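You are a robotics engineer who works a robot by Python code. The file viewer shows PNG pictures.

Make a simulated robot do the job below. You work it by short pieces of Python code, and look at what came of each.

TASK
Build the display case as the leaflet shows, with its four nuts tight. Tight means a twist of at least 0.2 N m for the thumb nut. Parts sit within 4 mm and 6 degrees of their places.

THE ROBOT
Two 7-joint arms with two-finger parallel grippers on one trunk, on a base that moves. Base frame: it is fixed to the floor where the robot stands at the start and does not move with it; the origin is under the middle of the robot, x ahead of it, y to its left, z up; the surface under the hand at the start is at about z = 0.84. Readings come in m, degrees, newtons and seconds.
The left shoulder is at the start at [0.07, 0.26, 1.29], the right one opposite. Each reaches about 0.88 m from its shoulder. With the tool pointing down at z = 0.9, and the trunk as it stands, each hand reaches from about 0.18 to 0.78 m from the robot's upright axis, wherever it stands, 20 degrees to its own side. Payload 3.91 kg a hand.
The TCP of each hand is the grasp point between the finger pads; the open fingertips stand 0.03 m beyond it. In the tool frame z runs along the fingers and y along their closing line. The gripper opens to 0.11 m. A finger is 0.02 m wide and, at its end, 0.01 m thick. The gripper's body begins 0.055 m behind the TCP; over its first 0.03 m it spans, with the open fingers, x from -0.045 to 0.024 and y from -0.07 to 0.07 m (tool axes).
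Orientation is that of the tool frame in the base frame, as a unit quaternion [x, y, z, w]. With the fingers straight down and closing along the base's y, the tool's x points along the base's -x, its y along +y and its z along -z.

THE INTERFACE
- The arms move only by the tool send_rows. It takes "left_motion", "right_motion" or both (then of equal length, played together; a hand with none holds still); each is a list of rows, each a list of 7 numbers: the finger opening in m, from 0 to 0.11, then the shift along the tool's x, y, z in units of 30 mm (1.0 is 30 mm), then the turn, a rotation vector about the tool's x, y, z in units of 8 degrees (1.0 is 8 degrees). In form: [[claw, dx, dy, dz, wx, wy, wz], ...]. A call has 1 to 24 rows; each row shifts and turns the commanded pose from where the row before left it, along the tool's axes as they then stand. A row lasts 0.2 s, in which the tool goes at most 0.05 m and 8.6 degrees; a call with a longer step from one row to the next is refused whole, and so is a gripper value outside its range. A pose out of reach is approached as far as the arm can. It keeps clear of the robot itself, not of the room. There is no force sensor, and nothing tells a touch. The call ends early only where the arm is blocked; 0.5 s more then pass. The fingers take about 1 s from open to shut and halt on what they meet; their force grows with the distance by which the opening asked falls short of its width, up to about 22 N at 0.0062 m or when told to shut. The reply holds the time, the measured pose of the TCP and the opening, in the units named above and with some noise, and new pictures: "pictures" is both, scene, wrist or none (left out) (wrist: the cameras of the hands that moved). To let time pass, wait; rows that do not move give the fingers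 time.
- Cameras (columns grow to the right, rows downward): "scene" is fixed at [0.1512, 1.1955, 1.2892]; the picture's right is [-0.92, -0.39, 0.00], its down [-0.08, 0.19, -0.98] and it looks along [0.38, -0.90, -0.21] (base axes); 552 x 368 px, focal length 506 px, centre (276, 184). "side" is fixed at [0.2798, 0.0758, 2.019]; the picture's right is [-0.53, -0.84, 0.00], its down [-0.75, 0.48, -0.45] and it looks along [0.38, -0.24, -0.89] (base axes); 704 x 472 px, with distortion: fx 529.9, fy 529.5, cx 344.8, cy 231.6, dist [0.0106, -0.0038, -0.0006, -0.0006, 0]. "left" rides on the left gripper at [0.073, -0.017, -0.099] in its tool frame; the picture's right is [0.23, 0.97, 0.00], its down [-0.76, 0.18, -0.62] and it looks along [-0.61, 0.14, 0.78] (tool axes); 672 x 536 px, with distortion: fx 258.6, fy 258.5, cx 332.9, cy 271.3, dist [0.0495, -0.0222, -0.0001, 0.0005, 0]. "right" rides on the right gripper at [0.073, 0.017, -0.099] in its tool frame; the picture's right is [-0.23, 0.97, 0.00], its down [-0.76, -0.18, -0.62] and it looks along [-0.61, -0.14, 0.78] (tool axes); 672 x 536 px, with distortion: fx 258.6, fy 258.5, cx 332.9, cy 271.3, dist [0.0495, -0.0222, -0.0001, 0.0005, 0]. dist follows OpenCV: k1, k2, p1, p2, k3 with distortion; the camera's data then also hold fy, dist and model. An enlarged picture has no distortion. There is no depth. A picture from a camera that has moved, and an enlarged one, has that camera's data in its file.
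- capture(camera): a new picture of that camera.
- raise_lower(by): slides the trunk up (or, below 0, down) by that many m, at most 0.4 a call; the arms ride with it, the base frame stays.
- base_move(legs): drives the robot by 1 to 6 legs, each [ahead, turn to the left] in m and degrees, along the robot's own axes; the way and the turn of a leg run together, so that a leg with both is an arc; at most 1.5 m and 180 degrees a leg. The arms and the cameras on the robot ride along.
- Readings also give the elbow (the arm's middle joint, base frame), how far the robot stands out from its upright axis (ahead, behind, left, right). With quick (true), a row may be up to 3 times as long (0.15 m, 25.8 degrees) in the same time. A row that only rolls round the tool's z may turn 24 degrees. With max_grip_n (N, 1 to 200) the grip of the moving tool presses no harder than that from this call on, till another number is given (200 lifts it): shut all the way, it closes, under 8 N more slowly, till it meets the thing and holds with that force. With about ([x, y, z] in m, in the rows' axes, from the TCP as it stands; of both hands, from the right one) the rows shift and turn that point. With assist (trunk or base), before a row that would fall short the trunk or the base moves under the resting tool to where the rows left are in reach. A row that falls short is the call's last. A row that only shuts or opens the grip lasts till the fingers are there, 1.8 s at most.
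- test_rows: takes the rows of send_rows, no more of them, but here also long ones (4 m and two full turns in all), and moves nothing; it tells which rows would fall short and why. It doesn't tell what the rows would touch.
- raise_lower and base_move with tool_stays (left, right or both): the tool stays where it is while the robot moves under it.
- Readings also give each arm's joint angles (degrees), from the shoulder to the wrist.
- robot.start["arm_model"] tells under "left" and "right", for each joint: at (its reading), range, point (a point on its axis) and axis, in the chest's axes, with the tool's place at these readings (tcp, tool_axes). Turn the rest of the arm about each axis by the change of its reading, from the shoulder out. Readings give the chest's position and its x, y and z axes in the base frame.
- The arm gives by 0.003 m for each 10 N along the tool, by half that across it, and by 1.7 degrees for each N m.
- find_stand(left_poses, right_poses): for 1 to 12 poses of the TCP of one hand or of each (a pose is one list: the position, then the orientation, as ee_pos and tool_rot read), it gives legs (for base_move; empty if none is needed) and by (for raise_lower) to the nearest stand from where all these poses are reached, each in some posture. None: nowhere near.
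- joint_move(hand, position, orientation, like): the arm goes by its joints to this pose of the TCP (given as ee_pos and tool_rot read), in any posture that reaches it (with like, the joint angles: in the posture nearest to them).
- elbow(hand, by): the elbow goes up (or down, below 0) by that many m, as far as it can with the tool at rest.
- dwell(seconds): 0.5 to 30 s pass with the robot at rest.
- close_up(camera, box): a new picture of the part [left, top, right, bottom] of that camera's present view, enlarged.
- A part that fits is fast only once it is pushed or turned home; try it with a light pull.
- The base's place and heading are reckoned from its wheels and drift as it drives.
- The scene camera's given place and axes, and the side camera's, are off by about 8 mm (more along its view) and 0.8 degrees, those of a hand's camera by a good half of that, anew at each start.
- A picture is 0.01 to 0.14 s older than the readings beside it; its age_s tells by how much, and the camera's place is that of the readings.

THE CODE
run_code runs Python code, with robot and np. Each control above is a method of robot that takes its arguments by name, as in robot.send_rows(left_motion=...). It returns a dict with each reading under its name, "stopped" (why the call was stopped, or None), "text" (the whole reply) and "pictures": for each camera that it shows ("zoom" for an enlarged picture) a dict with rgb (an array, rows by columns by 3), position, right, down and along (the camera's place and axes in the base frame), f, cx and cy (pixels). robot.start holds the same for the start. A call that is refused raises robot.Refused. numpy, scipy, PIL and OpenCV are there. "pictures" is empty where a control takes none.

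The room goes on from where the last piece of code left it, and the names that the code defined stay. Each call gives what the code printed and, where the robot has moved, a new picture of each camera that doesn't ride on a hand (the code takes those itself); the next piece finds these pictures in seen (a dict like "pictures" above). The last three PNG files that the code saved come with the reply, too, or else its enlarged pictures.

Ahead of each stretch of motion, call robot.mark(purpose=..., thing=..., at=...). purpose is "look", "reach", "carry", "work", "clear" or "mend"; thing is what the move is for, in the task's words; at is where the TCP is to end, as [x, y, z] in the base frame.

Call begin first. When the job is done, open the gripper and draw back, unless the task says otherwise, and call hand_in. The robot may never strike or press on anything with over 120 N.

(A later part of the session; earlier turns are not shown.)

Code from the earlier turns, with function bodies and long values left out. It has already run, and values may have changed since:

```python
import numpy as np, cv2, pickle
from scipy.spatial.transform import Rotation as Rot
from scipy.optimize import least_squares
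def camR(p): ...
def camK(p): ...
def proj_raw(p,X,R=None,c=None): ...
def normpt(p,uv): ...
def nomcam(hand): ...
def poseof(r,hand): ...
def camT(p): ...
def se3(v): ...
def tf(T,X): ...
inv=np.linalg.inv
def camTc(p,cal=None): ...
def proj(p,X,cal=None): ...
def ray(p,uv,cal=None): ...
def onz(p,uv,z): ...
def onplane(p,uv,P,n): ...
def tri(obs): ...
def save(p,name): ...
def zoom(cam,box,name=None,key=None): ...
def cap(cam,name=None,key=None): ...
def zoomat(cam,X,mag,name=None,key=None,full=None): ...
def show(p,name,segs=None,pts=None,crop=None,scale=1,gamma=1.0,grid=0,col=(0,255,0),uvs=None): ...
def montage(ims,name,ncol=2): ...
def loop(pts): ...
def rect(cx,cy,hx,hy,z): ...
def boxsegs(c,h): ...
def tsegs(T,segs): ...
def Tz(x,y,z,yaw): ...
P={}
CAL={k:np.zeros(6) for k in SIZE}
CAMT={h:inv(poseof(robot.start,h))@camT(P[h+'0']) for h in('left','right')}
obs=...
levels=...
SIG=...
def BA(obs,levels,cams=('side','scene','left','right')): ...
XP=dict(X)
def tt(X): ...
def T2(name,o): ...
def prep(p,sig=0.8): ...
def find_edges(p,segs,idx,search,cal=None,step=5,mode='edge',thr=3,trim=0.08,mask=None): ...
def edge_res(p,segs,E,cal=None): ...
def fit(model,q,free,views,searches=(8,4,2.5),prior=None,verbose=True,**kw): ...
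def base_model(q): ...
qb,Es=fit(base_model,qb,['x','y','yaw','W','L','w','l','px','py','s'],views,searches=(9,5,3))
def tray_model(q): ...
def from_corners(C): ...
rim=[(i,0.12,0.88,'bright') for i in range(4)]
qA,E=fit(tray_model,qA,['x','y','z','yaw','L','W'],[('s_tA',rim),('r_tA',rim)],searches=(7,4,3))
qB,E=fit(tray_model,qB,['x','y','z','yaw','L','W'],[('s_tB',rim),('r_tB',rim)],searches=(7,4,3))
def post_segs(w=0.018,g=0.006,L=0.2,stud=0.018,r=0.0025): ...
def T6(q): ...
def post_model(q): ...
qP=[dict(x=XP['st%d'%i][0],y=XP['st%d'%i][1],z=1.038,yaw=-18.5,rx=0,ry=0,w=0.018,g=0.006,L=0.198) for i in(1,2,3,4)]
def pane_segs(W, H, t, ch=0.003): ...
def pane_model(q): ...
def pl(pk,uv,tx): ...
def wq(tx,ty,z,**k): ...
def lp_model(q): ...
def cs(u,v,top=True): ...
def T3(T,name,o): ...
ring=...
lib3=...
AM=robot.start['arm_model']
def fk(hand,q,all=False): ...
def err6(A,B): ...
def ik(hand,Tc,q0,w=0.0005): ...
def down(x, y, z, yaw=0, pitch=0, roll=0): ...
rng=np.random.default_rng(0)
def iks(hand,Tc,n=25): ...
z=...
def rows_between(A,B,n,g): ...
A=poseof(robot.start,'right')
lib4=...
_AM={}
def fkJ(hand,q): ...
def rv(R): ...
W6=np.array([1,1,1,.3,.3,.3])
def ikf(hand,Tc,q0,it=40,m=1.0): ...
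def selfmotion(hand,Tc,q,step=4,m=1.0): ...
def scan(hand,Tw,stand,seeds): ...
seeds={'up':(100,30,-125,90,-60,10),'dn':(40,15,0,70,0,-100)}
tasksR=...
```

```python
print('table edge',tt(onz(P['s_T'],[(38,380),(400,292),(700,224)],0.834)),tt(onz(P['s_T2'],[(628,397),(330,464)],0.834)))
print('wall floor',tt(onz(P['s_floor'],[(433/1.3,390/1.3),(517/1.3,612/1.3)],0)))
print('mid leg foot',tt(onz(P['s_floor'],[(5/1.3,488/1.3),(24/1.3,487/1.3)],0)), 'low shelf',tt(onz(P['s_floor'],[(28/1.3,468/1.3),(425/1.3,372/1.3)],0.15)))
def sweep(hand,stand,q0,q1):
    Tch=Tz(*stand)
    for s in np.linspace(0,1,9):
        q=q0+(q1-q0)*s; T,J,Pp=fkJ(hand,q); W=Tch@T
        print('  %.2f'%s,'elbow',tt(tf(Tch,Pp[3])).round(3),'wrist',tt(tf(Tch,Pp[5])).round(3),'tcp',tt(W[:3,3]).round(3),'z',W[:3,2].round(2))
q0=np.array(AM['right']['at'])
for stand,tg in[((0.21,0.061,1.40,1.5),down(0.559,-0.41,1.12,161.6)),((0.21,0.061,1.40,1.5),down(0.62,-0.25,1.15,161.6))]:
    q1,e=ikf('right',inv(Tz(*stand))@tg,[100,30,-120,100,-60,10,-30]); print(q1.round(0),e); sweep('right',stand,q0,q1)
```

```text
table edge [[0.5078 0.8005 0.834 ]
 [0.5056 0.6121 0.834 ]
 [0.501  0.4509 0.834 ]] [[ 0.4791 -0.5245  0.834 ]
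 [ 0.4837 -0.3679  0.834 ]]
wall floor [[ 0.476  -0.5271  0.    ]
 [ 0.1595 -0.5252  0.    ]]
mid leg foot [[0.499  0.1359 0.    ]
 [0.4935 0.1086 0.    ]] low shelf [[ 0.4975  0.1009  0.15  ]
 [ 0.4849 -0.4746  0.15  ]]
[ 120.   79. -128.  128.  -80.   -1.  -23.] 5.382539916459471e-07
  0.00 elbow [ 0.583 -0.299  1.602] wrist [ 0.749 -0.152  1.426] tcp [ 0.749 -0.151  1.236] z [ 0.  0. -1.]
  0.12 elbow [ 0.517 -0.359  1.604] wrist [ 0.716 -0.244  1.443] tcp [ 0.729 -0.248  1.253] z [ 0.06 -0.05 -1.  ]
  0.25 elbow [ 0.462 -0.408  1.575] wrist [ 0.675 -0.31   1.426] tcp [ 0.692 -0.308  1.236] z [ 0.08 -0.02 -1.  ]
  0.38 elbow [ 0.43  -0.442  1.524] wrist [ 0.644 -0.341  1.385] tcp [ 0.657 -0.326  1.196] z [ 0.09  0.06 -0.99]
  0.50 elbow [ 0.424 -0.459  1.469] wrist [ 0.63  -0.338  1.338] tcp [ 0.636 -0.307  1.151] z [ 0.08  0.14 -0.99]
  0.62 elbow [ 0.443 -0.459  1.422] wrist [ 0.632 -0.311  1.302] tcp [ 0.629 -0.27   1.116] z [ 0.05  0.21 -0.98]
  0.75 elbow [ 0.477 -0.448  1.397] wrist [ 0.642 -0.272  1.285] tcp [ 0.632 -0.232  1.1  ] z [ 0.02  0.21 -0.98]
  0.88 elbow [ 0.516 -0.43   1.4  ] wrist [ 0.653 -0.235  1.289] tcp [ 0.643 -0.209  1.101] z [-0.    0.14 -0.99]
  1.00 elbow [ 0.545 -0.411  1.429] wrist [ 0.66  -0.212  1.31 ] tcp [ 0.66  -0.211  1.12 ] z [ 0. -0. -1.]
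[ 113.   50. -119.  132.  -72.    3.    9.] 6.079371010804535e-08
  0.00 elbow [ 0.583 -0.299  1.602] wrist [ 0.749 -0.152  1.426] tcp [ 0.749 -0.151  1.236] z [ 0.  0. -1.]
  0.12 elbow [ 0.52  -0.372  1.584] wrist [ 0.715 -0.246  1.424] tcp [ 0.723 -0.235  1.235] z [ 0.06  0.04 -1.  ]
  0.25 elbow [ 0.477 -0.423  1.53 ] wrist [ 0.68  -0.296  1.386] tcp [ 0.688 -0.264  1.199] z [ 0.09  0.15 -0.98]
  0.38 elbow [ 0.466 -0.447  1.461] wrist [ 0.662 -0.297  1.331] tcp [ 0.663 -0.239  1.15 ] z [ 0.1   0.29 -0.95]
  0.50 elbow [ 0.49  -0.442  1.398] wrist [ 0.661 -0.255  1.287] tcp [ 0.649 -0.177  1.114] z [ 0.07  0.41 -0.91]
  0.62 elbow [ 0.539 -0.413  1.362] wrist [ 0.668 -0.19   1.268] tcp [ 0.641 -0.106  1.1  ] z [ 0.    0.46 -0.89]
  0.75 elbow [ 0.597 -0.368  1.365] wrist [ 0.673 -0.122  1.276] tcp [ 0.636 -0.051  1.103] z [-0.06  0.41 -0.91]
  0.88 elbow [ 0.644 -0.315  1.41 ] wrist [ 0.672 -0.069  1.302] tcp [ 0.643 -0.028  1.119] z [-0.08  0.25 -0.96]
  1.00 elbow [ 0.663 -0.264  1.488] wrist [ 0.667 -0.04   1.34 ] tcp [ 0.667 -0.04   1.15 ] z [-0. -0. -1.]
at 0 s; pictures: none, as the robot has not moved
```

```python
lib5=r'''
from scipy.spatial.transform import Slerp
def ypr(T):
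    R=T[:3,:3]@Rot.from_euler('y',180,degrees=True).as_matrix().T
    y,p,r=Rot.from_matrix(R).as_euler('ZYX',degrees=True); return np.array([y,-p,-r])
def fmt(T): return '%s ypr %s'%(np.round(T[:3,3],4),ypr(T).round(2))
def interp(A,B,s):
    N=np.eye(4); N[:3,:3]=A[:3,:3]@Rot.from_rotvec(rv(A[:3,:3].T@B[:3,:3])*s).as_matrix(); N[:3,3]=A[:3,3]+(B[:3,3]-A[:3,3])*s; return N
def dist6(A,B): return np.linalg.norm(B[:3,3]-A[:3,3]),np.degrees(np.linalg.norm(rv(A[:3,:3].T@B[:3,:3])))
def plan(A,g0,wps,ease=True):
    # wps: list of dict(T,g=opening at its end,v=m per row,b=blend radius at its end). Gives poses and openings per row.
    pts=[A]+[w['T'] for w in wps]; gs=[g0]
    for w in wps: gs.append(w.get('g',gs[-1]))
    D=[]; n=len(wps)
    def frac(i,b):
        L=dist6(pts[i],pts[i+1])[0]; return min(0.5,b/max(L,1e-6)) if b>0 else 0
    for i,w in enumerate(wps):
        s0=frac(i,wps[i-1].get('b',0)) if i>0 else 0; s1=1-frac(i,w.get('b',0)) if i<n-1 else 1
        v=w.get('v',0.04)
        for s in np.linspace(s0,s1,30): D.append((interp(pts[i],pts[i+1],s),gs[i]+(gs[i+1]-gs[i])*s,v))
        if i<n-1 and w.get('b',0)>0:
            f=frac(i+1,w['b']); a=interp(pts[i],pts[i+1],s1); c=interp(pts[i+1],pts[i+2],f); v2=wps[i+1].get('v',0.04)
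            ga=gs[i]+(gs[i+1]-gs[i])*s1; gc=gs[i+1]+(gs[i+2]-gs[i+1])*f
            for s in np.linspace(0,1,20)[1:-1]: D.append((interp(interp(a,pts[i+1],s),interp(pts[i+1],c,s),s),ga+(gc-ga)*s,v+(v2-v)*s))
    t=[0]
    for a,b in zip(D[:-1],D[1:]):
        d,an=dist6(a[0],b[0]); t.append(t[-1]+max(d/b[2],an/(7.8*min(1,b[2]/0.03)),1e-9))
    t=np.array(t); Tt=t[-1]; N=max(1,int(np.ceil(Tt+(1.0 if ease and Tt>1.5 else 0)-1e-6)))
    w=np.ones(N)
    if ease and N>=3: w[0]=w[-1]=0.5
    ts=np.cumsum(w)/w.sum()*Tt; out=[]
    for x in ts:
        k=min(max(np.searchsorted(t,x),1),len(t)-1); s=min(max((x-t[k-1])/(t[k]-t[k-1]),0),1)
        out.append((interp(D[k-1][0],D[k][0],s),D[k-1][1]+(D[k][1]-D[k-1][1])*s))
    out[-1]=(pts[-1],gs[-1])
    return out
def to_rows(A,seq):
    rows=[]; cur=A
    for N,g in seq:
        Dl=inv(cur)@N; rows.append([float(min(max(g,0),0.11))]+[float(v) for v in np.r_[Dl[:3,3]/0.03,np.degrees(rv(Dl[:3,:3]))/8]]); cur=N
    return rows
def note(r,quiet=False):
    global LAST
    if 'right_ee_pos' in r:
        LAST=r; LOG.append({k:v for k,v in r.items() if k not in('pictures','text')}|{'cmd':{h:CMD[h].copy() for h in CMD},'stand':STAND})
    if r.get('stopped'): print('STOPPED:',r['stopped'])
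def chestT(r=None):
    r=r or LAST; T=np.eye(4); U,_,Vt=np.linalg.svd(np.array(r['chest axes'],float).T); T[:3,:3]=U@Vt; T[:3,3]=r['chest position']; return T
def status(hand):
    M=poseof(LAST,hand); e=err6(M,CMD[hand])
    print('t=%.1f'%LAST['time'],hand,'at',fmt(DW@M),'| off cmd mm',(e[:3]*1e3).round(1),'deg',np.degrees(e[3:]).round(2),'grip',LAST[hand+'_grip_width'])
    print('   q',LAST[hand+'_joint angles'],'elbow(t)',tt(tf(DW,LAST[hand+'_elbow'])).round(3),'chest z',LAST['chest position'][2])
def simulate(hand,seq,verbose=True):
    q=np.array(LAST[hand+'_joint angles'],float); Ci=inv(chestT()); worst=0; ety=[]; Q=[]
    for N,g in seq:
        q,e=ikf(hand,Ci@N,q,m=3); worst=max(worst,e); ety.append(tt(tf(DW@inv(Ci),fkJ(hand,q)[2][3]))[1]); Q.append(q)
    if verbose: print('sim: rows',len(seq),'worst',round(worst,4),'end q',q.round(0),'min elbow ty %.3f'%min(ety))
    return worst
def W2C(T): return inv(DW)@T
def cur(hand): return DW@CMD[hand]
def mkseq(hand,wps,ease=True):
    wps=[dict(w,T=W2C(w['T'])) for w in wps]
    return plan(CMD[hand],GRIP[hand],wps,ease)
def sendseq(hand,seq,quiet=False,**kw):
    n=len(seq); k=int(np.ceil(n/24)); sz=int(np.ceil(n/k))
    for i in range(0,n,sz):
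        part=seq[i:i+sz]; rows=to_rows(CMD[hand],part)
        r=robot.send_rows(**{hand+'_motion':rows},**kw)
        CMD[hand]=part[-1][0]; GRIP[hand]=part[-1][1]; note(r)
        if r.get('stopped'): print(r['text']); status(hand); raise RuntimeError('stopped')
    if not quiet: status(hand)
    return r
def go(hand,wps,dry=False,ease=True,quiet=False,**kw):
    seq=mkseq(hand,wps,ease)
    if dry:
        simulate(hand,seq); 
        if dry=='test':
            sub=seq if len(seq)<=24 else [seq[i] for i in np.linspace(0,len(seq)-1,24).round().astype(int)]
            print(robot.test_rows(**{hand+'_motion':to_rows(CMD[hand],sub)})['text'])
        return seq
    return sendseq(hand,seq,quiet,**kw)
def grip(hand,g,n=1,quiet=False,**kw): return sendseq(hand,[(CMD[hand],g)]*n,quiet,**kw)
def mv(T,dx=0,dy=0,dz=0):
    N=T.copy(); N[:3,3]+=[dx,dy,dz]; return N
def mark(purpose,thing,T): robot.mark(purpose=purpose,thing=thing,at=[round(float(v),3) for v in (W2C(T)[:3,3] if np.ndim(T)==2 else T)])
def quat(T): return [float(v) for v in Rot.from_matrix(T[:3,:3]).as_quat()]
def jmove(hand,Tw,like):
    T=W2C(Tw); r=robot.joint_move(hand=hand,position=[float(v) for v in T[:3,3]],orientation=quat(T),like=[float(v) for v in like])
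    CMD[hand]=T; note(r); status(hand); return r
'''
open('/workdir/lib5.py','w').write(lib5); exec(lib5)
CMD={'left':down(0.4315,0.4204,1.1748),'right':down(0.4406,-0.4545,1.1252)}; GRIP={'left':0.11,'right':0.11}; LOG=[]; STAND=0; DW=np.eye(4); LAST=robot.start
MID=(0.1067,0.0355,1.40,36.8); SA=(0.2135,0.071,1.40,0)
Tpre=down(0.565,-0.36,1.12,-12)
q1,e=ikf('right',inv(Tz(*SA))@Tpre,[110,55,-115,125,-70,0,150]); print(q1.round(0),e)
Q=selfmotion('right',inv(Tz(*SA))@Tpre,q1); 
for q in Q[::3]: print(q.round(0),tt(tf(Tz(*SA),fkJ('right',q)[2][3])))
sweep('right',MID,np.array(AM['right']['at']),q1)
print(fmt(Tz(*MID)@inv(Tz(*SA))@Tpre))
```

```text
[ 111.   72. -121.  132.  -78.   -2.  161.] 4.0817279466886714e-06
[ 128.   66. -145.  132.  -66.   -2.  161.] [ 0.5784 -0.363   1.4836]
[ 122.   69. -136.  132.  -71.   -2.  161.] [ 0.5761 -0.3701  1.4646]
[ 116.   71. -127.  132.  -75.   -2.  161.] [ 0.5743 -0.375   1.4479]
[ 109.   72. -118.  132.  -79.   -2.  161.] [ 0.573  -0.3782  1.4331]
[ 102.   73. -109.  132.  -82.   -2.  161.] [ 0.572  -0.3802  1.4195]
  0.00 elbow [ 0.664 -0.045  1.602] wrist [0.714 0.171 1.426] tcp [0.714 0.171 1.236] z [ 0.  0. -1.]
  0.12 elbow [ 0.649 -0.132  1.598] wrist [0.738 0.079 1.435] tcp [0.748 0.084 1.245] z [ 0.06  0.01 -1.  ]
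  0.25 elbow [ 0.637 -0.201  1.563] wrist [0.741 0.008 1.412] tcp [0.747 0.022 1.222] z [ 0.05  0.06 -1.  ]
  0.38 elbow [ 0.634 -0.242  1.51 ] wrist [ 0.732 -0.027  1.368] tcp [ 0.724 -0.002  1.179] z [ 0.    0.13 -0.99]
  0.50 elbow [ 0.642 -0.252  1.453] wrist [ 0.715 -0.023  1.322] tcp [0.692 0.01  1.136] z [-0.06  0.2  -0.98]
  0.62 elbow [ 0.66  -0.233  1.409] wrist [0.695 0.007 1.29 ] tcp [0.659 0.042 1.106] z [-0.12  0.23 -0.96]
  0.75 elbow [ 0.682 -0.194  1.389] wrist [0.675 0.049 1.278] tcp [0.635 0.077 1.094] z [-0.15  0.21 -0.97]
  0.88 elbow [ 0.702 -0.148  1.399] wrist [0.656 0.087 1.286] tcp [0.629 0.103 1.099] z [-0.11  0.12 -0.99]
  1.00 elbow [ 0.712 -0.107  1.438] wrist [0.644 0.111 1.31 ] tcp [0.644 0.111 1.12 ] z [-0.  0. -1.]
[ 0.6463 -0.0991  1.12  ] ypr [24.8 -0.  -0. ]
at 0 s; pictures: none, as the robot has not moved
```

```python
robot.mark(purpose='reach',thing='tray',at=[0.565,-0.36,1.12])
r=robot.raise_lower(by=0.11); note(r); print(r['text'])
r=robot.base_move(legs=[[0.1145,36.8]]); note(r); print(r['text'])
```

```text
time: 2.0
left_ee_pos: [0.4317, 0.4208, 1.2841]
left_tool_rot: [0.0, 1.0, 0.0, -0.002]
left_grip_width: 0.1102
left_joint angles: [-29.4, 132.0, 28.8, 118.2, -64.8, 27.3, 145.5]
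left_elbow: [0.2224, 0.5265, 1.6189]
right_ee_pos: [0.4425, -0.4544, 1.2344]
right_tool_rot: [0.0, 1.0, 0.0, -0.001]
right_grip_width: 0.1098
right_joint angles: [-32.8, 131.5, 19.7, 114.5, -57.0, 22.5, 140.5]
right_elbow: [0.234, -0.5356, 1.6018]
trunk travel left (down, up): [-0.91, 0.03]
robot x, y, heading: [0.0004, -0.001, -0.1]
stands out: [0.496, 0.284, 0.615, 0.62]
chest position: [0.0007, -0.0, 1.3993]
chest axes: [[1.0, 0.0, -0.0006], [0.0, 1.0, 0.0], [0.0006, 0.0, 1.0]]
time: 4.8
left_ee_pos: [0.2216, 0.6281, 1.2849]
left_tool_rot: [-0.304, 0.953, 0.0, 0.0]
left_grip_width: 0.1102
left_joint angles: [-29.3, 132.0, 28.7, 118.0, -64.8, 27.4, 145.3]
left_elbow: [-0.0116, 0.5981, 1.6153]
right_ee_pos: [0.7335, -0.0793, 1.2345]
right_tool_rot: [-0.304, 0.953, -0.001, 0.0]
right_grip_width: 0.1098
right_joint angles: [-32.7, 131.5, 19.7, 114.7, -57.0, 22.5, 140.6]
right_elbow: [0.6116, -0.2643, 1.6026]
trunk travel left (down, up): [-0.91, 0.03]
robot x, y, heading: [0.1146, 0.0387, 35.3]
stands out: [0.494, 0.284, 0.615, 0.62]
chest position: [0.1125, 0.0331, 1.4012]
chest axes: [[0.8154, 0.5789, 0.0002], [-0.5789, 0.8154, 0.0001], [-0.0001, -0.0002, 1.0]]
at 5 s; pictures: scene, side
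```

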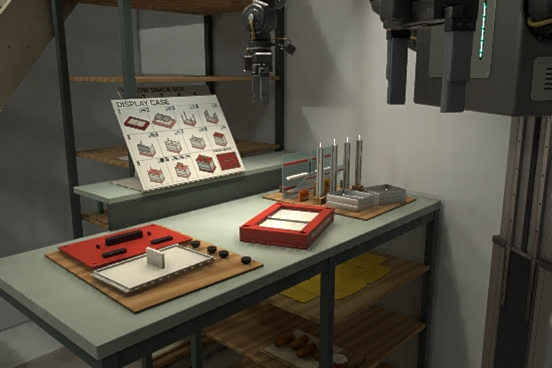

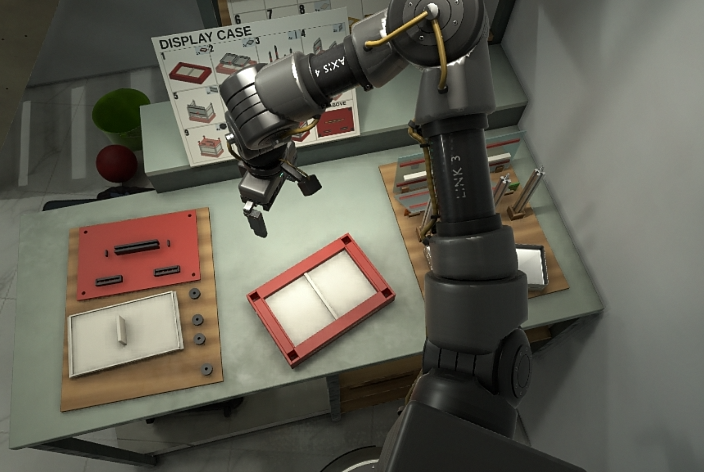

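```python
STAND=1
def snap(hand,key):
    p=cap(hand,key=key); p['stand']=STAND; p['cmd']=CMD[hand].copy(); p['read']=poseof(LAST,hand); p['grip']=LAST[hand+'_grip_width']; p['logi']=len(LOG)-1; p['T']=DW@camT(p); return p
def hz(full,X,mag,key):
    z=zoomat(full['cam'],X,mag,key=key,full=full)
    for k in('stand','cmd','read','grip','logi','T'): z[k]=full[k]
    return z
def hzb(full,box,key):
    z=zoom(full['cam'],box,key=key)
    for k in('stand','cmd','read','grip','logi','T'): z[k]=full[k]
    return z
CMD['right']=poseof(LAST,'right'); CMD['left']=poseof(LAST,'left')
p=snap('right','r_mid0'); print(inv(p['read'])@camT(p))
z=hz(p,[0.658,-0.109,0.878],2.5,'r_mid0z')
pl_=snap('left','l_mid0'); print(inv(pl_['read'])@camT(pl_))
Tch=Tz(0.1135,0.036,1.40,35.35)
Tg=Tch@inv(Tz(*SA))@Tpre; print(fmt(Tg))
r=jmove('right',Tg,[114,70,-125,132,-76,-2,161])
p=snap('right','r_mid1'); print(inv(p['read'])@camT(p))
z2=hz(p,[0.658,-0.109,0.878],1.8,'r_mid1z')
montage([show(z,None,segs=base_model(qb)),show(z2,None,segs=base_model(qb))],'a.png')
```

```text
[[-0.2279 -0.7611 -0.6073  0.073 ]
 [ 0.9737 -0.179  -0.141   0.017 ]
 [-0.0014 -0.6234  0.7819 -0.0995]
 [ 0.      0.      0.      1.    ]]
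[[ 0.2278 -0.7626 -0.6055  0.0749]
 [ 0.9737  0.1779  0.1422 -0.0163]
 [-0.0007 -0.622   0.7831 -0.0982]
 [ 0.      0.      0.      1.    ]]
[ 0.6496 -0.1122  1.12  ] ypr [23.35 -0.   -0.  ]
t=10.3 right at [ 0.65   -0.1121  1.1193] ypr [23.43  0.07 -0.34] | off cmd mm [ 0.4  0.1 -0.7] deg [0.34 0.07 0.08] grip 0.1098
   q [118.6, 70.1, -130.7, 131.8, -73.5, -1.7, 160.0] elbow(t) [ 0.712 -0.117  1.455] chest z 1.3996
[[-0.2269 -0.7629 -0.6054  0.0734]
 [ 0.9739 -0.1774 -0.1416  0.0178]
 [ 0.0006 -0.6217  0.7832 -0.0999]
 [ 0.      0.      0.      1.    ]]
at 10 s; pictures: scene, side, a.png
```

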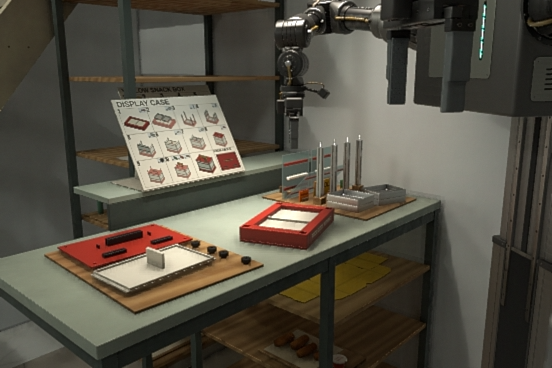

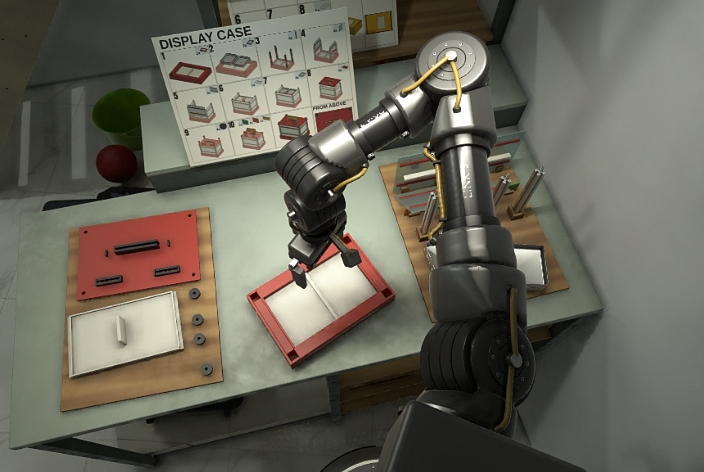

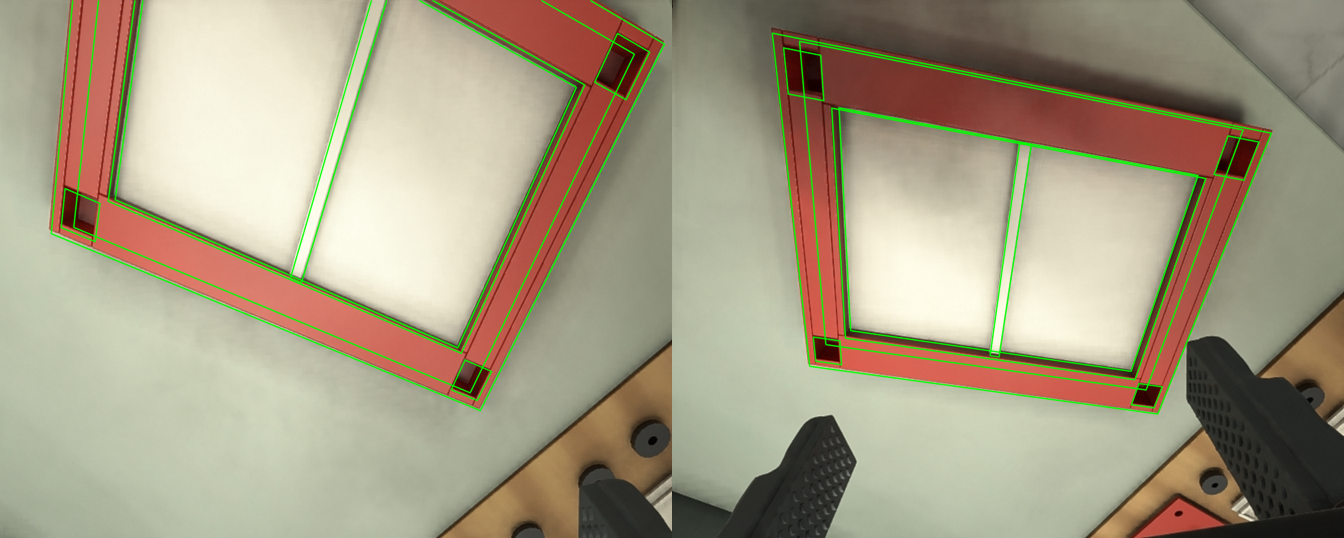

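```python
def chest2d(r=None):
    T=chestT(r); return Tz(T[0,3],T[1,3],0,np.degrees(np.arctan2(T[1,0],T[0,0])))
def drive(legs,**kw):
    global STAND
    C0=chest2d(); r=robot.base_move(legs=legs,**kw); STAND+=1; C1=chest2d(r)
    for h in CMD: CMD[h]=C1@inv(C0)@CMD[h]
    note(r); print(r['text']); return r
r=drive([[0.106,-35.4]])
status('right'); status('left')
p=snap('right','r_A0')
show(p,'a.png',segs=base_model(qb)+tray_model(qA)+tray_model(qB),scale=1.5,crop=(0,0,672,400))
```

```text
time: 12.8
left_ee_pos: [0.6404, 0.4941, 1.2848]
left_tool_rot: [-0.006, 1.0, 0.0, 0.0]
left_grip_width: 0.1102
left_joint angles: [-28.8, 132.4, 27.8, 118.0, -64.1, 27.6, 145.4]
left_elbow: [0.4295, 0.5995, 1.6208]
right_ee_pos: [0.5728, -0.3602, 1.1198]
right_tool_rot: [0.1, 0.995, 0.001, 0.0]
right_grip_width: 0.1098
right_joint angles: [118.5, 69.9, -130.5, 131.8, -73.6, -1.8, 160.5]
right_elbow: [0.4328, -0.5386, 1.4536]
trunk travel left (down, up): [-0.909, 0.031]
robot x, y, heading: [0.2104, 0.0648, 0.7]
stands out: [0.486, 0.284, 0.612, 0.685]
chest position: [0.2144, 0.0677, 1.399]
chest axes: [[0.9999, 0.0127, -0.0006], [-0.0127, 0.9999, 0.0007], [0.0006, -0.0007, 1.0]]
t=12.8 right at [ 0.5728 -0.3602  1.1198] ypr [-11.48  -0.01  -0.11] | off cmd mm [-0.2 -0.7 -0.2] deg [ 0.11 -0.01 -0.18] grip 0.1098
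   q [118.5, 69.9, -130.5, 131.8, -73.6, -1.8, 160.5] elbow(t) [ 0.581 -0.373  1.454] chest z 1.399
t=12.8 left at [0.6404 0.4941 1.2848] ypr [ 0.69 -0.   -0.  ] | off cmd mm [-1.4  1.3 -0.1] deg [ 0.    0.   -0.05] grip 0.1102
   q [-28.8, 132.4, 27.8, 118.0, -64.1, 27.6, 145.4] elbow(t) [0.217 0.705 1.621] chest z 1.399
at 13 s; pictures: scene, side, a.png
```

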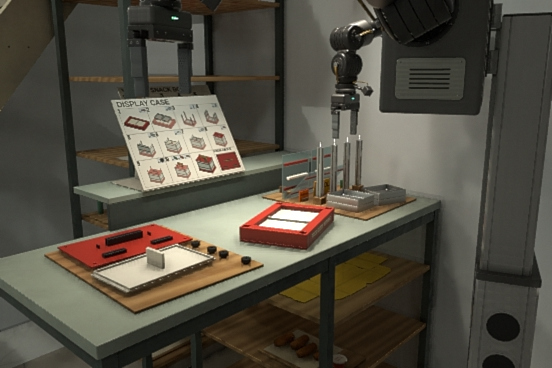

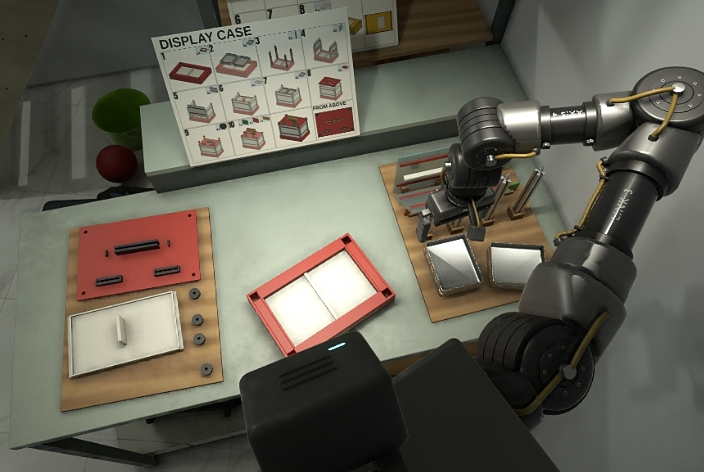

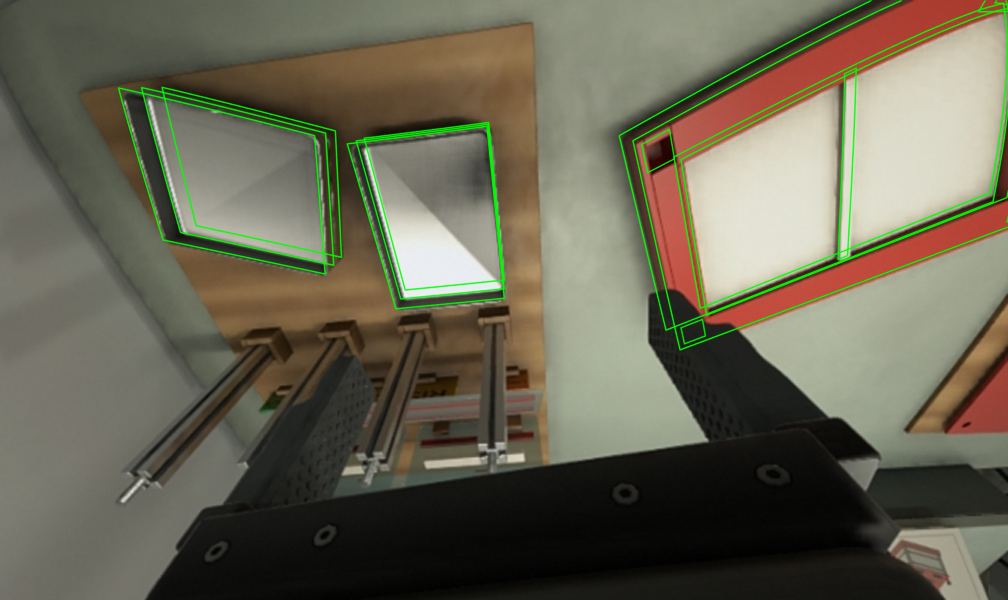

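```python
p=P['r_A0']
hzb(p,[130,220,290,348],'r_f1'); hzb(p,[410,180,570,308],'r_f2')
def finger_segs(g,sg):
    y=sg*g/2
    return loop([(-0.01,y,0.03),(0.01,y,0.03),(0.01,y,-0.03),(-0.01,y,-0.03)])+loop([(-0.01,y,0.03),(0.01,y,0.03),(0.01,y+sg*0.01,0.03),(-0.01,y+sg*0.01,0.03)])
NOM={}
for h,s in(('left',-1),('right',1)):
    L=[inv(P[k]['read'])@camT(P[k]) for k in P if P[k]['cam']==h and 'read' in P[k] and 'dist' in P[k]]+[CAMT[h]]
    print(h,np.mean([T[:3,3] for T in L],0),Rot.from_matrix([T[:3,:3] for T in L]).mean().as_matrix())
al=np.array([-0.6075,-0.1417,0.7816]); al/=np.linalg.norm(al); rt=np.array([al[1],-al[0],0]); rt/=np.linalg.norm(rt); dn=np.cross(al,rt)
NOM['right']=np.eye(4); NOM['right'][:3,:3]=np.c_[rt,dn,al]; NOM['right'][:3,3]=[0.0731,0.0171,-0.099]
al[1]*=-1; rt=np.array([al[1],-al[0],0]); rt/=np.linalg.norm(rt); dn=np.cross(al,rt)
NOM['left']=np.eye(4); NOM['left'][:3,:3]=np.c_[rt,dn,al]; NOM['left'][:3,3]=[0.0731,-0.0171,-0.099]
print(NOM['right'])
def toolT(p): return p['T']@inv(NOM[p['cam']])
sg=tsegs(toolT(p),finger_segs(0.11,1)+finger_segs(0.11,-1))
montage([show(P['r_f1'],None,segs=sg,gamma=0.45),show(P['r_f2'],None,segs=sg,gamma=0.45)],'a.png')
```

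```text
left [ 0.0746 -0.0165 -0.0982] [[ 0.2277 -0.7615 -0.6069]
 [ 0.9737  0.1779  0.1422]
 [-0.0003 -0.6233  0.782 ]]
right [ 0.0729  0.018  -0.0994] [[-0.2272 -0.7613 -0.6073]
 [ 0.9738 -0.1779 -0.1413]
 [-0.0004 -0.6235  0.7818]]
[[-0.2272 -0.7612 -0.6075  0.0731]
 [ 0.9739 -0.1775 -0.1417  0.0171]
 [ 0.     -0.6238  0.7816 -0.099 ]
 [ 0.      0.      0.      1.    ]]
at 13 s; pictures: a.png
```

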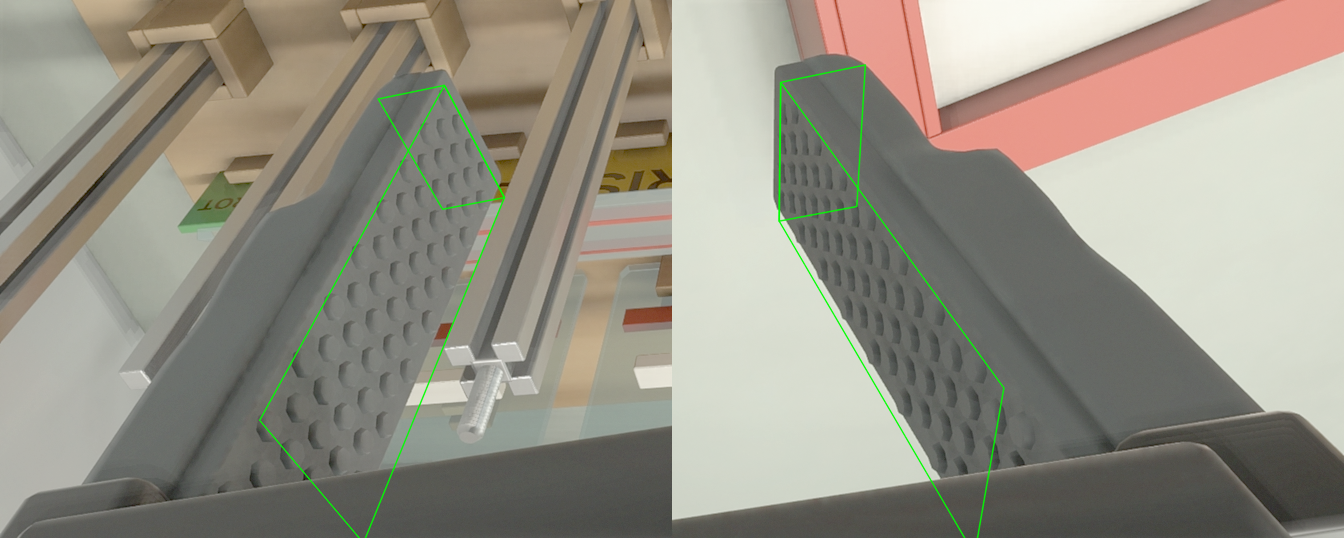

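```python
lib6=r'''
class G:  # joint fit
    x={}; prior={}; items={}
def gadd(name,vals,sig=None,keys=None,mean=None):
    keys=keys or [str(i) for i in range(len(vals))]
    for i,k in enumerate(keys):
        G.x[name+'.'+k]=float(vals[i])
        if sig is not None and sig[i] is not None: G.prior[name+'.'+k]=(float(vals[i] if mean is None else mean[i]),sig[i])
def gvec(name,x,n=6): return np.array([x['%s.%d'%(name,i)] for i in range(n)])
def gnames(name): return [k for k in G.x if k.startswith(name+'.')]
def gq(name,x=None):
    x=x or G.x; n=len(name)+1; return {k[n:]:x[k] for k in OBJ[name][1]}
OBJ={}
def gobj(name,model,q,sig):
    keys=list(q); gadd(name,[q[k] for k in keys],[sig.get(k,1e-7) for k in keys],keys); OBJ[name]=(model,[name+'.'+k for k in keys],[name+'.'+k for k in keys if k in sig])
def shotname(p): return 'n_%s%s'%(p['cam'],p['logi'])
def tool_read(p):
    if 'tool0' not in p: p['tool0']=interp(camT(p)@inv(NOM[p['cam']]),p['read'],0.4)
    return p['tool0']
def Dmat(st,x):
    if st==0: return np.eye(4)
    d=gvec('D%d'%st,x,3); return Tz(0.6,-0.1,0,0)@Tz(d[0],d[1],0,np.degrees(d[2]))@Tz(-0.6,0.1,0,0)
def gtool(p,x=None):
    x=x or G.x; return Dmat(p['stand'],x)@tool_read(p)@se3(gvec(shotname(p),x))
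def gcam(p,x):
    c=p['cam']
    if c in('side','scene'): return camT(p)@se3(gvec('cal_'+c,x))
    return gtool(p,x)@NOM[c]@se3(gvec('cal_'+c,x))
def pdeps(p):
    c=p['cam']; d=gnames('cal_'+c)
    if c in('left','right'):
        if shotname(p)+'.0' not in G.x: gadd(shotname(p),np.zeros(6),[0.0004]*3+[0.0017]*3)
        if p['stand']>0 and 'D%d.0'%p['stand'] not in G.x:
            prev=gvec('D%d'%(p['stand']-1),G.x,3) if 'D%d.0'%(p['stand']-1) in G.x else np.zeros(3)
            gadd('D%d'%p['stand'],prev,[0.01,0.01,0.02])
        d+=gnames(shotname(p))+(gnames('D%d'%p['stand']) if p['stand']>0 else [])
    return d
def gsync():
    global DW
    for c in CAL: CAL[c]=gvec('cal_'+c,G.x)
    for k,p in P.items():
        if p['cam'] in('left','right') and 'logi' in p:
            pdeps(p); p['T']=gtool(p)@NOM[p['cam']]
    if 'D%d.0'%STAND in G.x: DW=Dmat(STAND,G.x)
def osegs(obj,x=None): return OBJ[obj][0](gq(obj,x))
def gedges(pk,obj,idx,search,sig=0.35,**kw):
    p=P[pk]; deps=pdeps(p); E=find_edges(p,osegs(obj),idx,search,**kw)
    if len(E)==0: G.items.pop((pk,obj),None); return E
    j=E[:,0].astype(int); w=np.sqrt(2/np.maximum(np.bincount(j)[j],2))/sig
    def f(x):
        S=osegs(obj,x); A=np.array([s[0] for s in S]); B=np.array([s[1] for s in S]); T=gcam(p,x)
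        return ((proj_raw(p,A[j]+(B[j]-A[j])*E[:,1:2],T[:3,:3],T[:3,3])-E[:,2:4])*E[:,4:6]).sum(1)
    G.items[(pk,obj)]=dict(f=f,w=w,deps=deps+OBJ[obj][2],c=max(search/4,0.7),idx=idx,kw=kw,E=E,sig=sig); return E
def gpoint(pk,name,uv,sig=1.0):
    p=P[pk]; deps=pdeps(p); uv=np.array(uv,float)
    def f(x):
        T=gcam(p,x); return proj_raw(p,gvec(name,x,3),T[:3,:3],T[:3,3])[0]-uv
    G.items[(pk,name)]=dict(f=f,w=np.ones(2)/sig,deps=deps+gnames(name),c=2.5*sig)
def gsolve(it=4,only=None,items=None,verbose=False):
    I=[G.items[k] for k in (items or G.items)]
    names=sorted({d for i in I for d in i['deps'] if only is None or any(d.startswith(o) for o in only)}); ix={n:i for i,n in enumerate(names)}; N=len(names)
    I=[i for i in I if any(d in ix for d in i['deps'])]
    for t in range(it):
        H=np.eye(N)*1e-6; b=np.zeros(N)
        for i in I:
            r=i['f'](G.x); w=i['w']/np.sqrt(1+(r/i['c'])**2); ds=[d for d in i['deps'] if d in ix]; J=np.empty((len(r),len(ds)))
            for k,d in enumerate(ds):
                v=G.x[d]; G.x[d]=v+1e-6; J[:,k]=(i['f'](G.x)-r)/1e-6; G.x[d]=v
            J*=w[:,None]; id_=[ix[d] for d in ds]; H[np.ix_(id_,id_)]+=J.T@J; b[id_]+=J.T@(r*w)
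        for n in names:
            if n in G.prior: m,s=G.prior[n]; H[ix[n],ix[n]]+=1/s**2; b[ix[n]]+=(G.x[n]-m)/s**2
        dx=-np.linalg.solve(H,b)
        for n in names: G.x[n]+=dx[ix[n]]
    G.cov=np.linalg.inv(H); G.ix=ix; G.sd=dict(zip(names,np.sqrt(np.diag(G.cov)))); gsync()
def grefind(search,keys=None):
    for k in list(keys or G.items):
        i=G.items.get(k)
        if i and 'idx' in i: gedges(k[0],k[1],i['idx'],search,i['sig'],**i['kw'])
def greport(keys=None):
    print([(k[0],k[1],len(G.items[k]['w']),round(float(np.median(np.abs(G.items[k]['f'](G.x)))),2)) for k in (keys or G.items) if k in G.items and 'idx' in G.items[k]])
def gshow(name,scale=1):
    print(name,' '.join('%s=%.4f(%.4f)'%(k.split('.')[1],G.x[k]*scale,G.sd[k]*scale) for k in gnames(name) if k in G.sd))
def snap(hand,key):
    p=cap(hand,key=key); p['stand']=STAND; p['cmd']=CMD[hand].copy(); p['read']=poseof(LAST,hand); p['grip']=LAST[hand+'_grip_width']; p['logi']=len(LOG)-1
    pdeps(p); p['T']=gtool(p)@NOM[hand]; return p
def gripmask(p,g=None,pad=0.002):
    # true where the gripper does not hide the view
    g=p['grip'] if g is None else g; T=p['T']@inv(NOM[p['cam']]); H,W=p['rgb'].shape[:2]; M=np.zeros((H,W),np.uint8); Tc=camTc(p)
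    boxes=[((0,s*(g/2+0.005),0.016),(0.0105+pad,0.005+pad,0.015+pad)) for s in(1,-1)]+[((0,s*(g/2+0.01),-0.025),(0.0115+pad,0.0105+pad,0.031)) for s in(1,-1)]+[((-0.01,0,-0.07),(0.035+pad,0.07+pad,0.016+pad))]
    for c,h in boxes:
        X=np.concatenate([np.linspace(a,b,8) for a,b in tsegs(T,boxsegs(c,h))]); q=(X-Tc[:3,3])@Tc[:3,:3]
        ok=(q[:,2]>0.01)&(np.hypot(q[:,0],q[:,1])<1.7*q[:,2])
        uv=np.clip(proj(p,X[ok]),-2e4,2e4); cv2.fillConvexPoly(M,cv2.convexHull(uv.astype(np.int32)),1)
    return lambda uv: M[int(uv[1]),int(uv[0])]==0
'''
open('/workdir/lib6.py','w').write(lib6); exec(lib6)
for c in CAL: gadd('cal_'+c,CAL[c],SIG[c],mean=np.zeros(6))
for k,p in P.items():
    if p['cam'] in('left','right') and 'logi' not in p:
        p['stand']=0; p['logi']='s'; p['read']=poseof(robot.start,p['cam']); p['grip']=0.11
for k in obs:
    if k in('BL','BR','FR','FL','FLb','BLb','FRb'): continue
    gadd('pt'+k,XP[k])
    for a,uv in obs[k]: gpoint(a,'pt'+k,uv,1.2)
for li,l in enumerate(levels):
    if l[0] in('BL','FLb'): continue
    def f(x,l=l): z=np.array([x['pt%s.2'%k] for k in l]); return (z-z.mean())/0.0003
    G.items[('level',li)]=dict(f=f,w=np.ones(len(l)),deps=['pt%s.2'%k for k in l],c=10)
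qb.update(d=0.015,dw=0.008,dd=0.007)
gobj('base',base_model,qb,dict(x=1,y=1,z=1,yaw=10,W=.002,L=.002,w=.002,l=.002,px=.002,py=.002,s=.002,d=.002,dw=.002,dd=.002,h=.002))
gobj('trayA',tray_model,qA,dict(x=1,y=1,z=1,yaw=10,L=.002,W=.002)); gobj('trayB',tray_model,qB,dict(x=1,y=1,z=1,yaw=10,L=.002,W=.002))
for i in range(4): gobj('post%d'%i,post_model,dict(qP[i],rx=0,ry=0,w=0.018),dict(x=1,y=1,z=1,yaw=1,rx=0.05,ry=0.05,w=0.0003,g=0.0005))
p=P['r_A0']
hz(p,[0.64,-0.17,0.878],3,'r_A0b'); hz(p,[0.559,-0.41,0.885],4,'r_A0tA'); hz(p,[0.475,-0.534,0.885],3.5,'r_A0tB'); hz(p,[0.666,-0.409,0.98],4,'r_A0p0'); hz(p,[0.59,-0.639,0.98],4,'r_A0p3')
gsync()
TOP=list(range(24))
def addall(se):
    for n in('FR','BR','BL','FL'): gedges('s_b'+n,'base',TOP+[28,30],min(se,4))
    gedges('c_b','base',[0,1,2,4,5,6,7,24,25]+list(range(8,24)),min(se,4))
    for k in('r_base','l_base','r_mid0z','r_mid1z','r_A0b'): gedges(k,'base',TOP,se,mask=gripmask(P[k]))
    for k in('s_tA','r_tA','r_A0tA'): gedges(k,'trayA',rim,se if k[:3]=='r_A' else min(se,4))
    for k in('s_tB','r_tB','r_A0tB'): gedges(k,'trayB',rim,se if k[:3]=='r_A' else min(se,4))
    for i in range(4):
        gedges('s_p%d'%i,'post%d'%i,[(0,0.03,0.8),(2,0.03,0.8)]+[4,7,8,9,13,14,18,19,16,17],3)
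        gedges('c_R2','post%d'%i,[(0,0.03,0.7),(2,0.03,0.7)],3)
for se in(10,6,3):
    addall(se); gsolve(3)
greport()
for n in['cal_side','cal_scene','cal_left','cal_right','D1','D2']: gshow(n,1000)
for n in['base','trayA','trayB','post0','post1','post2','post3']: gshow(n)
montage([show(P['r_A0b'],None,segs=osegs('base'),gamma=0.7),show(P['r_A0tA'],None,segs=osegs('trayA'),gamma=0.7),show(P['r_A0p0'],None,segs=osegs('post0')+osegs('post1'),gamma=0.7),show(P['r_A0p3'],None,segs=osegs('post3')+osegs('post2'),gamma=0.7)],'a.png')
```

```text
[('s_bFR', 'base', 356, 0.27), ('s_bBR', 'base', 356, 0.23), ('s_bBL', 'base', 345, 0.24), ('s_bFL', 'base', 356, 0.27), ('c_b', 'base', 423, 0.29), ('r_base', 'base', 178, 0.28), ('l_base', 'base', 150, 0.16), ('r_mid0z', 'base', 389, 0.28), ('r_mid1z', 'base', 480, 0.18), ('r_A0b', 'base', 259, 0.18), ('s_tA', 'trayA', 166, 0.18), ('r_tA', 'trayA', 199, 0.32), ('r_A0tA', 'trayA', 220, 0.16), ('s_tB', 'trayB', 144, 0.15), ('r_tB', 'trayB', 193, 0.62), ('r_A0tB', 'trayB', 221, 0.33), ('s_p0', 'post0', 106, 0.12), ('c_R2', 'post0', 72, 0.28), ('s_p1', 'post1', 104, 0.17), ('c_R2', 'post1', 78, 0.15), ('s_p2', 'post2', 102, 0.13), ('c_R2', 'post2', 79, 0.07), ('s_p3', 'post3', 119, 0.13), ('c_R2', 'post3', 78, 0.07)]
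cal_side 0=1.9140(1.9648) 1=0.1084(2.0500) 2=7.1395(2.7660) 3=2.1869(0.8706) 4=6.6240(1.2041) 5=5.4333(2.0876)
cal_scene 0=2.0492(3.1916) 1=-2.1634(2.3416) 2=-0.6217(3.2902) 3=-9.5245(0.4805) 4=-2.2684(2.2828) 5=1.8114(0.6854)
cal_left 0=-0.2482(2.1108) 1=3.1007(2.0187) 2=3.0663(2.4584) 3=-3.6017(2.5543) 4=3.9719(2.9712) 5=2.7350(2.5205)
cal_right 0=-1.4027(2.1136) 1=-1.5712(2.0240) 2=-1.2642(2.4697) 3=2.6260(1.2577) 4=-2.0206(1.8346) 5=-4.1418(2.1711)
D1 0=1.1220(1.2047) 1=0.4934(1.2382) 2=3.4610(2.0050)
D2 0=-1.5131(1.1059) 1=-2.0984(0.9424) 2=1.7968(2.3451)
base x=0.6586(0.0020) y=-0.1107(0.0019) z=0.8785(0.0025) yaw=1.7809(0.1334) W=0.1904(0.0004) L=0.2808(0.0006) w=0.1362(0.0003) l=0.2234(0.0005) px=0.0804(0.0002) py=0.1255(0.0003) s=0.0190(0.0001) d=0.0145(0.0001) dw=0.0074(0.0001) dd=0.0091(0.0002) h=0.0420(0.0020)
trayA x=0.5589(0.0023) y=-0.4116(0.0021) z=0.8858(0.0025) yaw=-18.4065(0.1462) L=0.1242(0.0003) W=0.0992(0.0002)
trayB x=0.4746(0.0024) y=-0.5363(0.0023) z=0.8852(0.0025) yaw=53.5629(0.1514) L=0.1244(0.0003) W=0.0992(0.0003)
post0 x=0.6663(0.0024) y=-0.4110(0.0022) z=1.0359(0.0025) yaw=-17.9640(0.3277) rx=-0.0147(0.0423) ry=0.0104(0.0462) w=0.0177(0.0001) g=0.0057(0.0002)
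post1 x=0.6411(0.0024) y=-0.4878(0.0024) z=1.0353(0.0026) yaw=-17.9188(0.3296) rx=-0.0126(0.0435) ry=0.0123(0.0450) w=0.0177(0.0001) g=0.0056(0.0002)
post2 x=0.6160(0.0026) y=-0.5648(0.0026) z=1.0344(0.0028) yaw=-18.1271(0.3482) rx=-0.0001(0.0444) ry=-0.0014(0.0442) w=0.0177(0.0001) g=0.0056(0.0002)
post3 x=0.5910(0.0027) y=-0.6422(0.0029) z=1.0332(0.0032) yaw=-17.9186(0.3413) rx=-0.0094(0.0451) ry=0.0184(0.0432) w=0.0177(0.0001) g=0.0054(0.0002)
at 13 s; pictures: a.png
```

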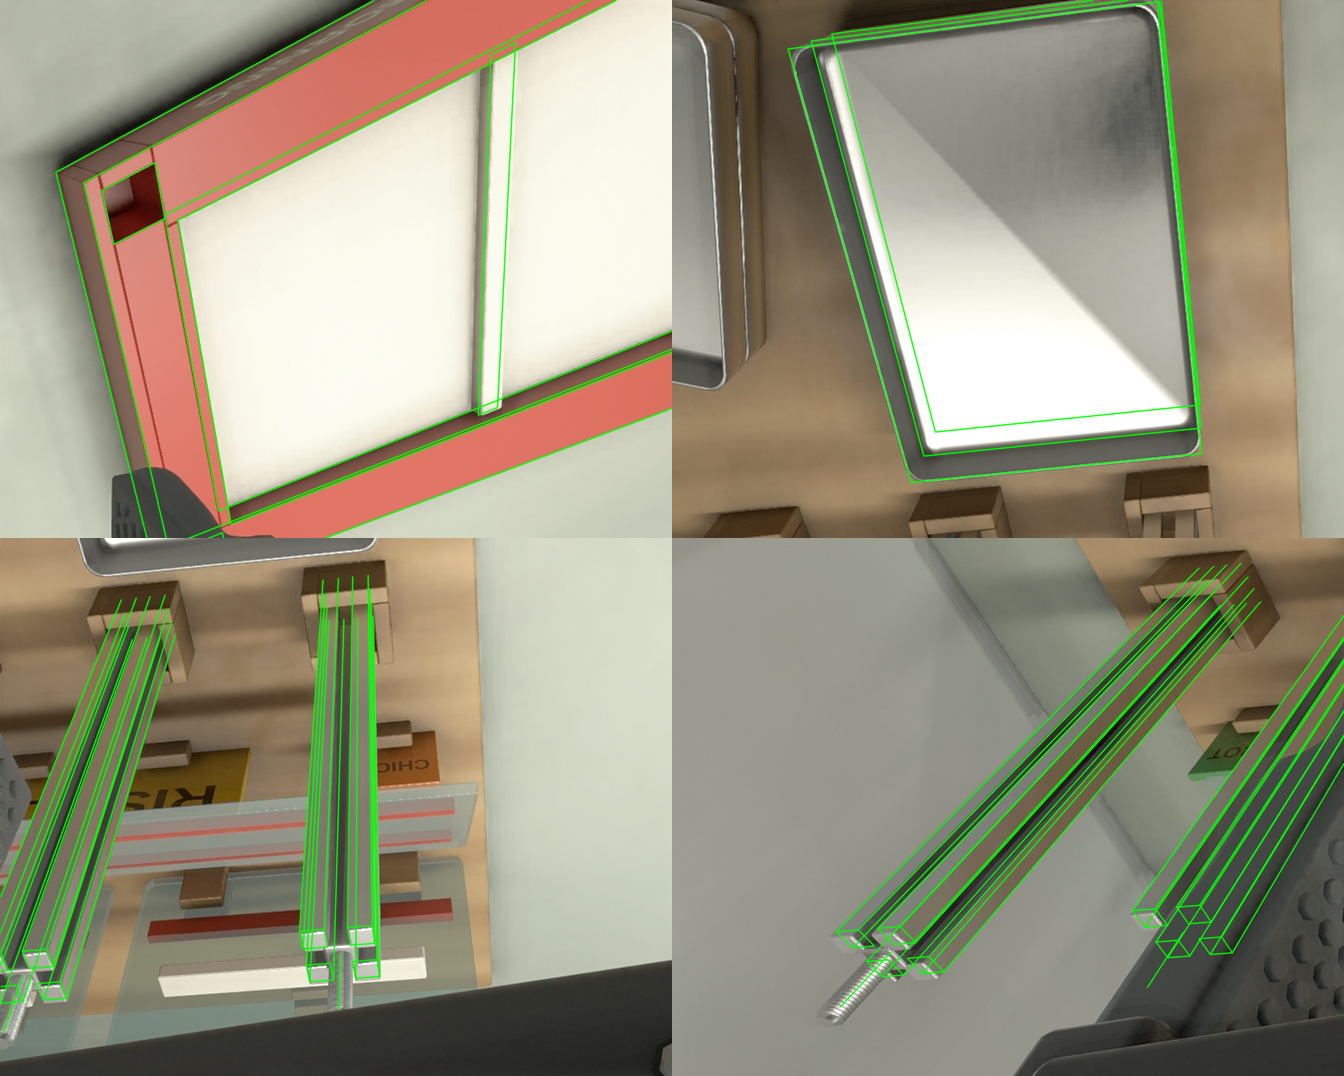

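```python
def rectify(p,T,xs,ys,res=0.0001):
    # picture of the plane z=0 of frame T
    X,Y=np.meshgrid(np.arange(xs[0],xs[1],res),np.arange(ys[0],ys[1],res)); uv=proj(p,tf(T,np.c_[X.ravel(),Y.ravel(),np.zeros(X.size)])).astype(np.float32)
    return cv2.remap(np.asarray(p['rgb']).astype(np.uint8),uv[:,0].reshape(X.shape),uv[:,1].reshape(X.shape),cv2.INTER_CUBIC)
def padframe(p,sg,g):
    F=np.eye(4); F[:3,:3]=np.c_[[1,0,0],[0,0,1],[0,-1,0]]; F[:3,3]=[0,sg*g/2,0]; return gtool(p)@F
def stretch(im,lo,hi): return (np.clip((im.astype(np.float32)-lo)/(hi-lo),0,1)*255).astype(np.uint8)
ims=[]
for k,sg in(('r_f1',-1),('r_f2',1)):
    im=rectify(P[k],padframe(P[k],sg,0.11),(-0.016,0.016),(-0.04,0.036)); m=np.median(im[300:600,100:220]); ims.append(stretch(im,m*0.5,m*1.5))
z=zoomat('scene',CMD['left'][:3,3]+[0,-0.055,0],6,key='c_lf')
ims.append(cv2.resize(stretch(P['c_R2']['rgb'][:170,40:150],20,110),None,fx=4,fy=4,interpolation=cv2.INTER_CUBIC))
montage(ims,'a.png',3)
```

```text
at 13 s; pictures: a.png
```

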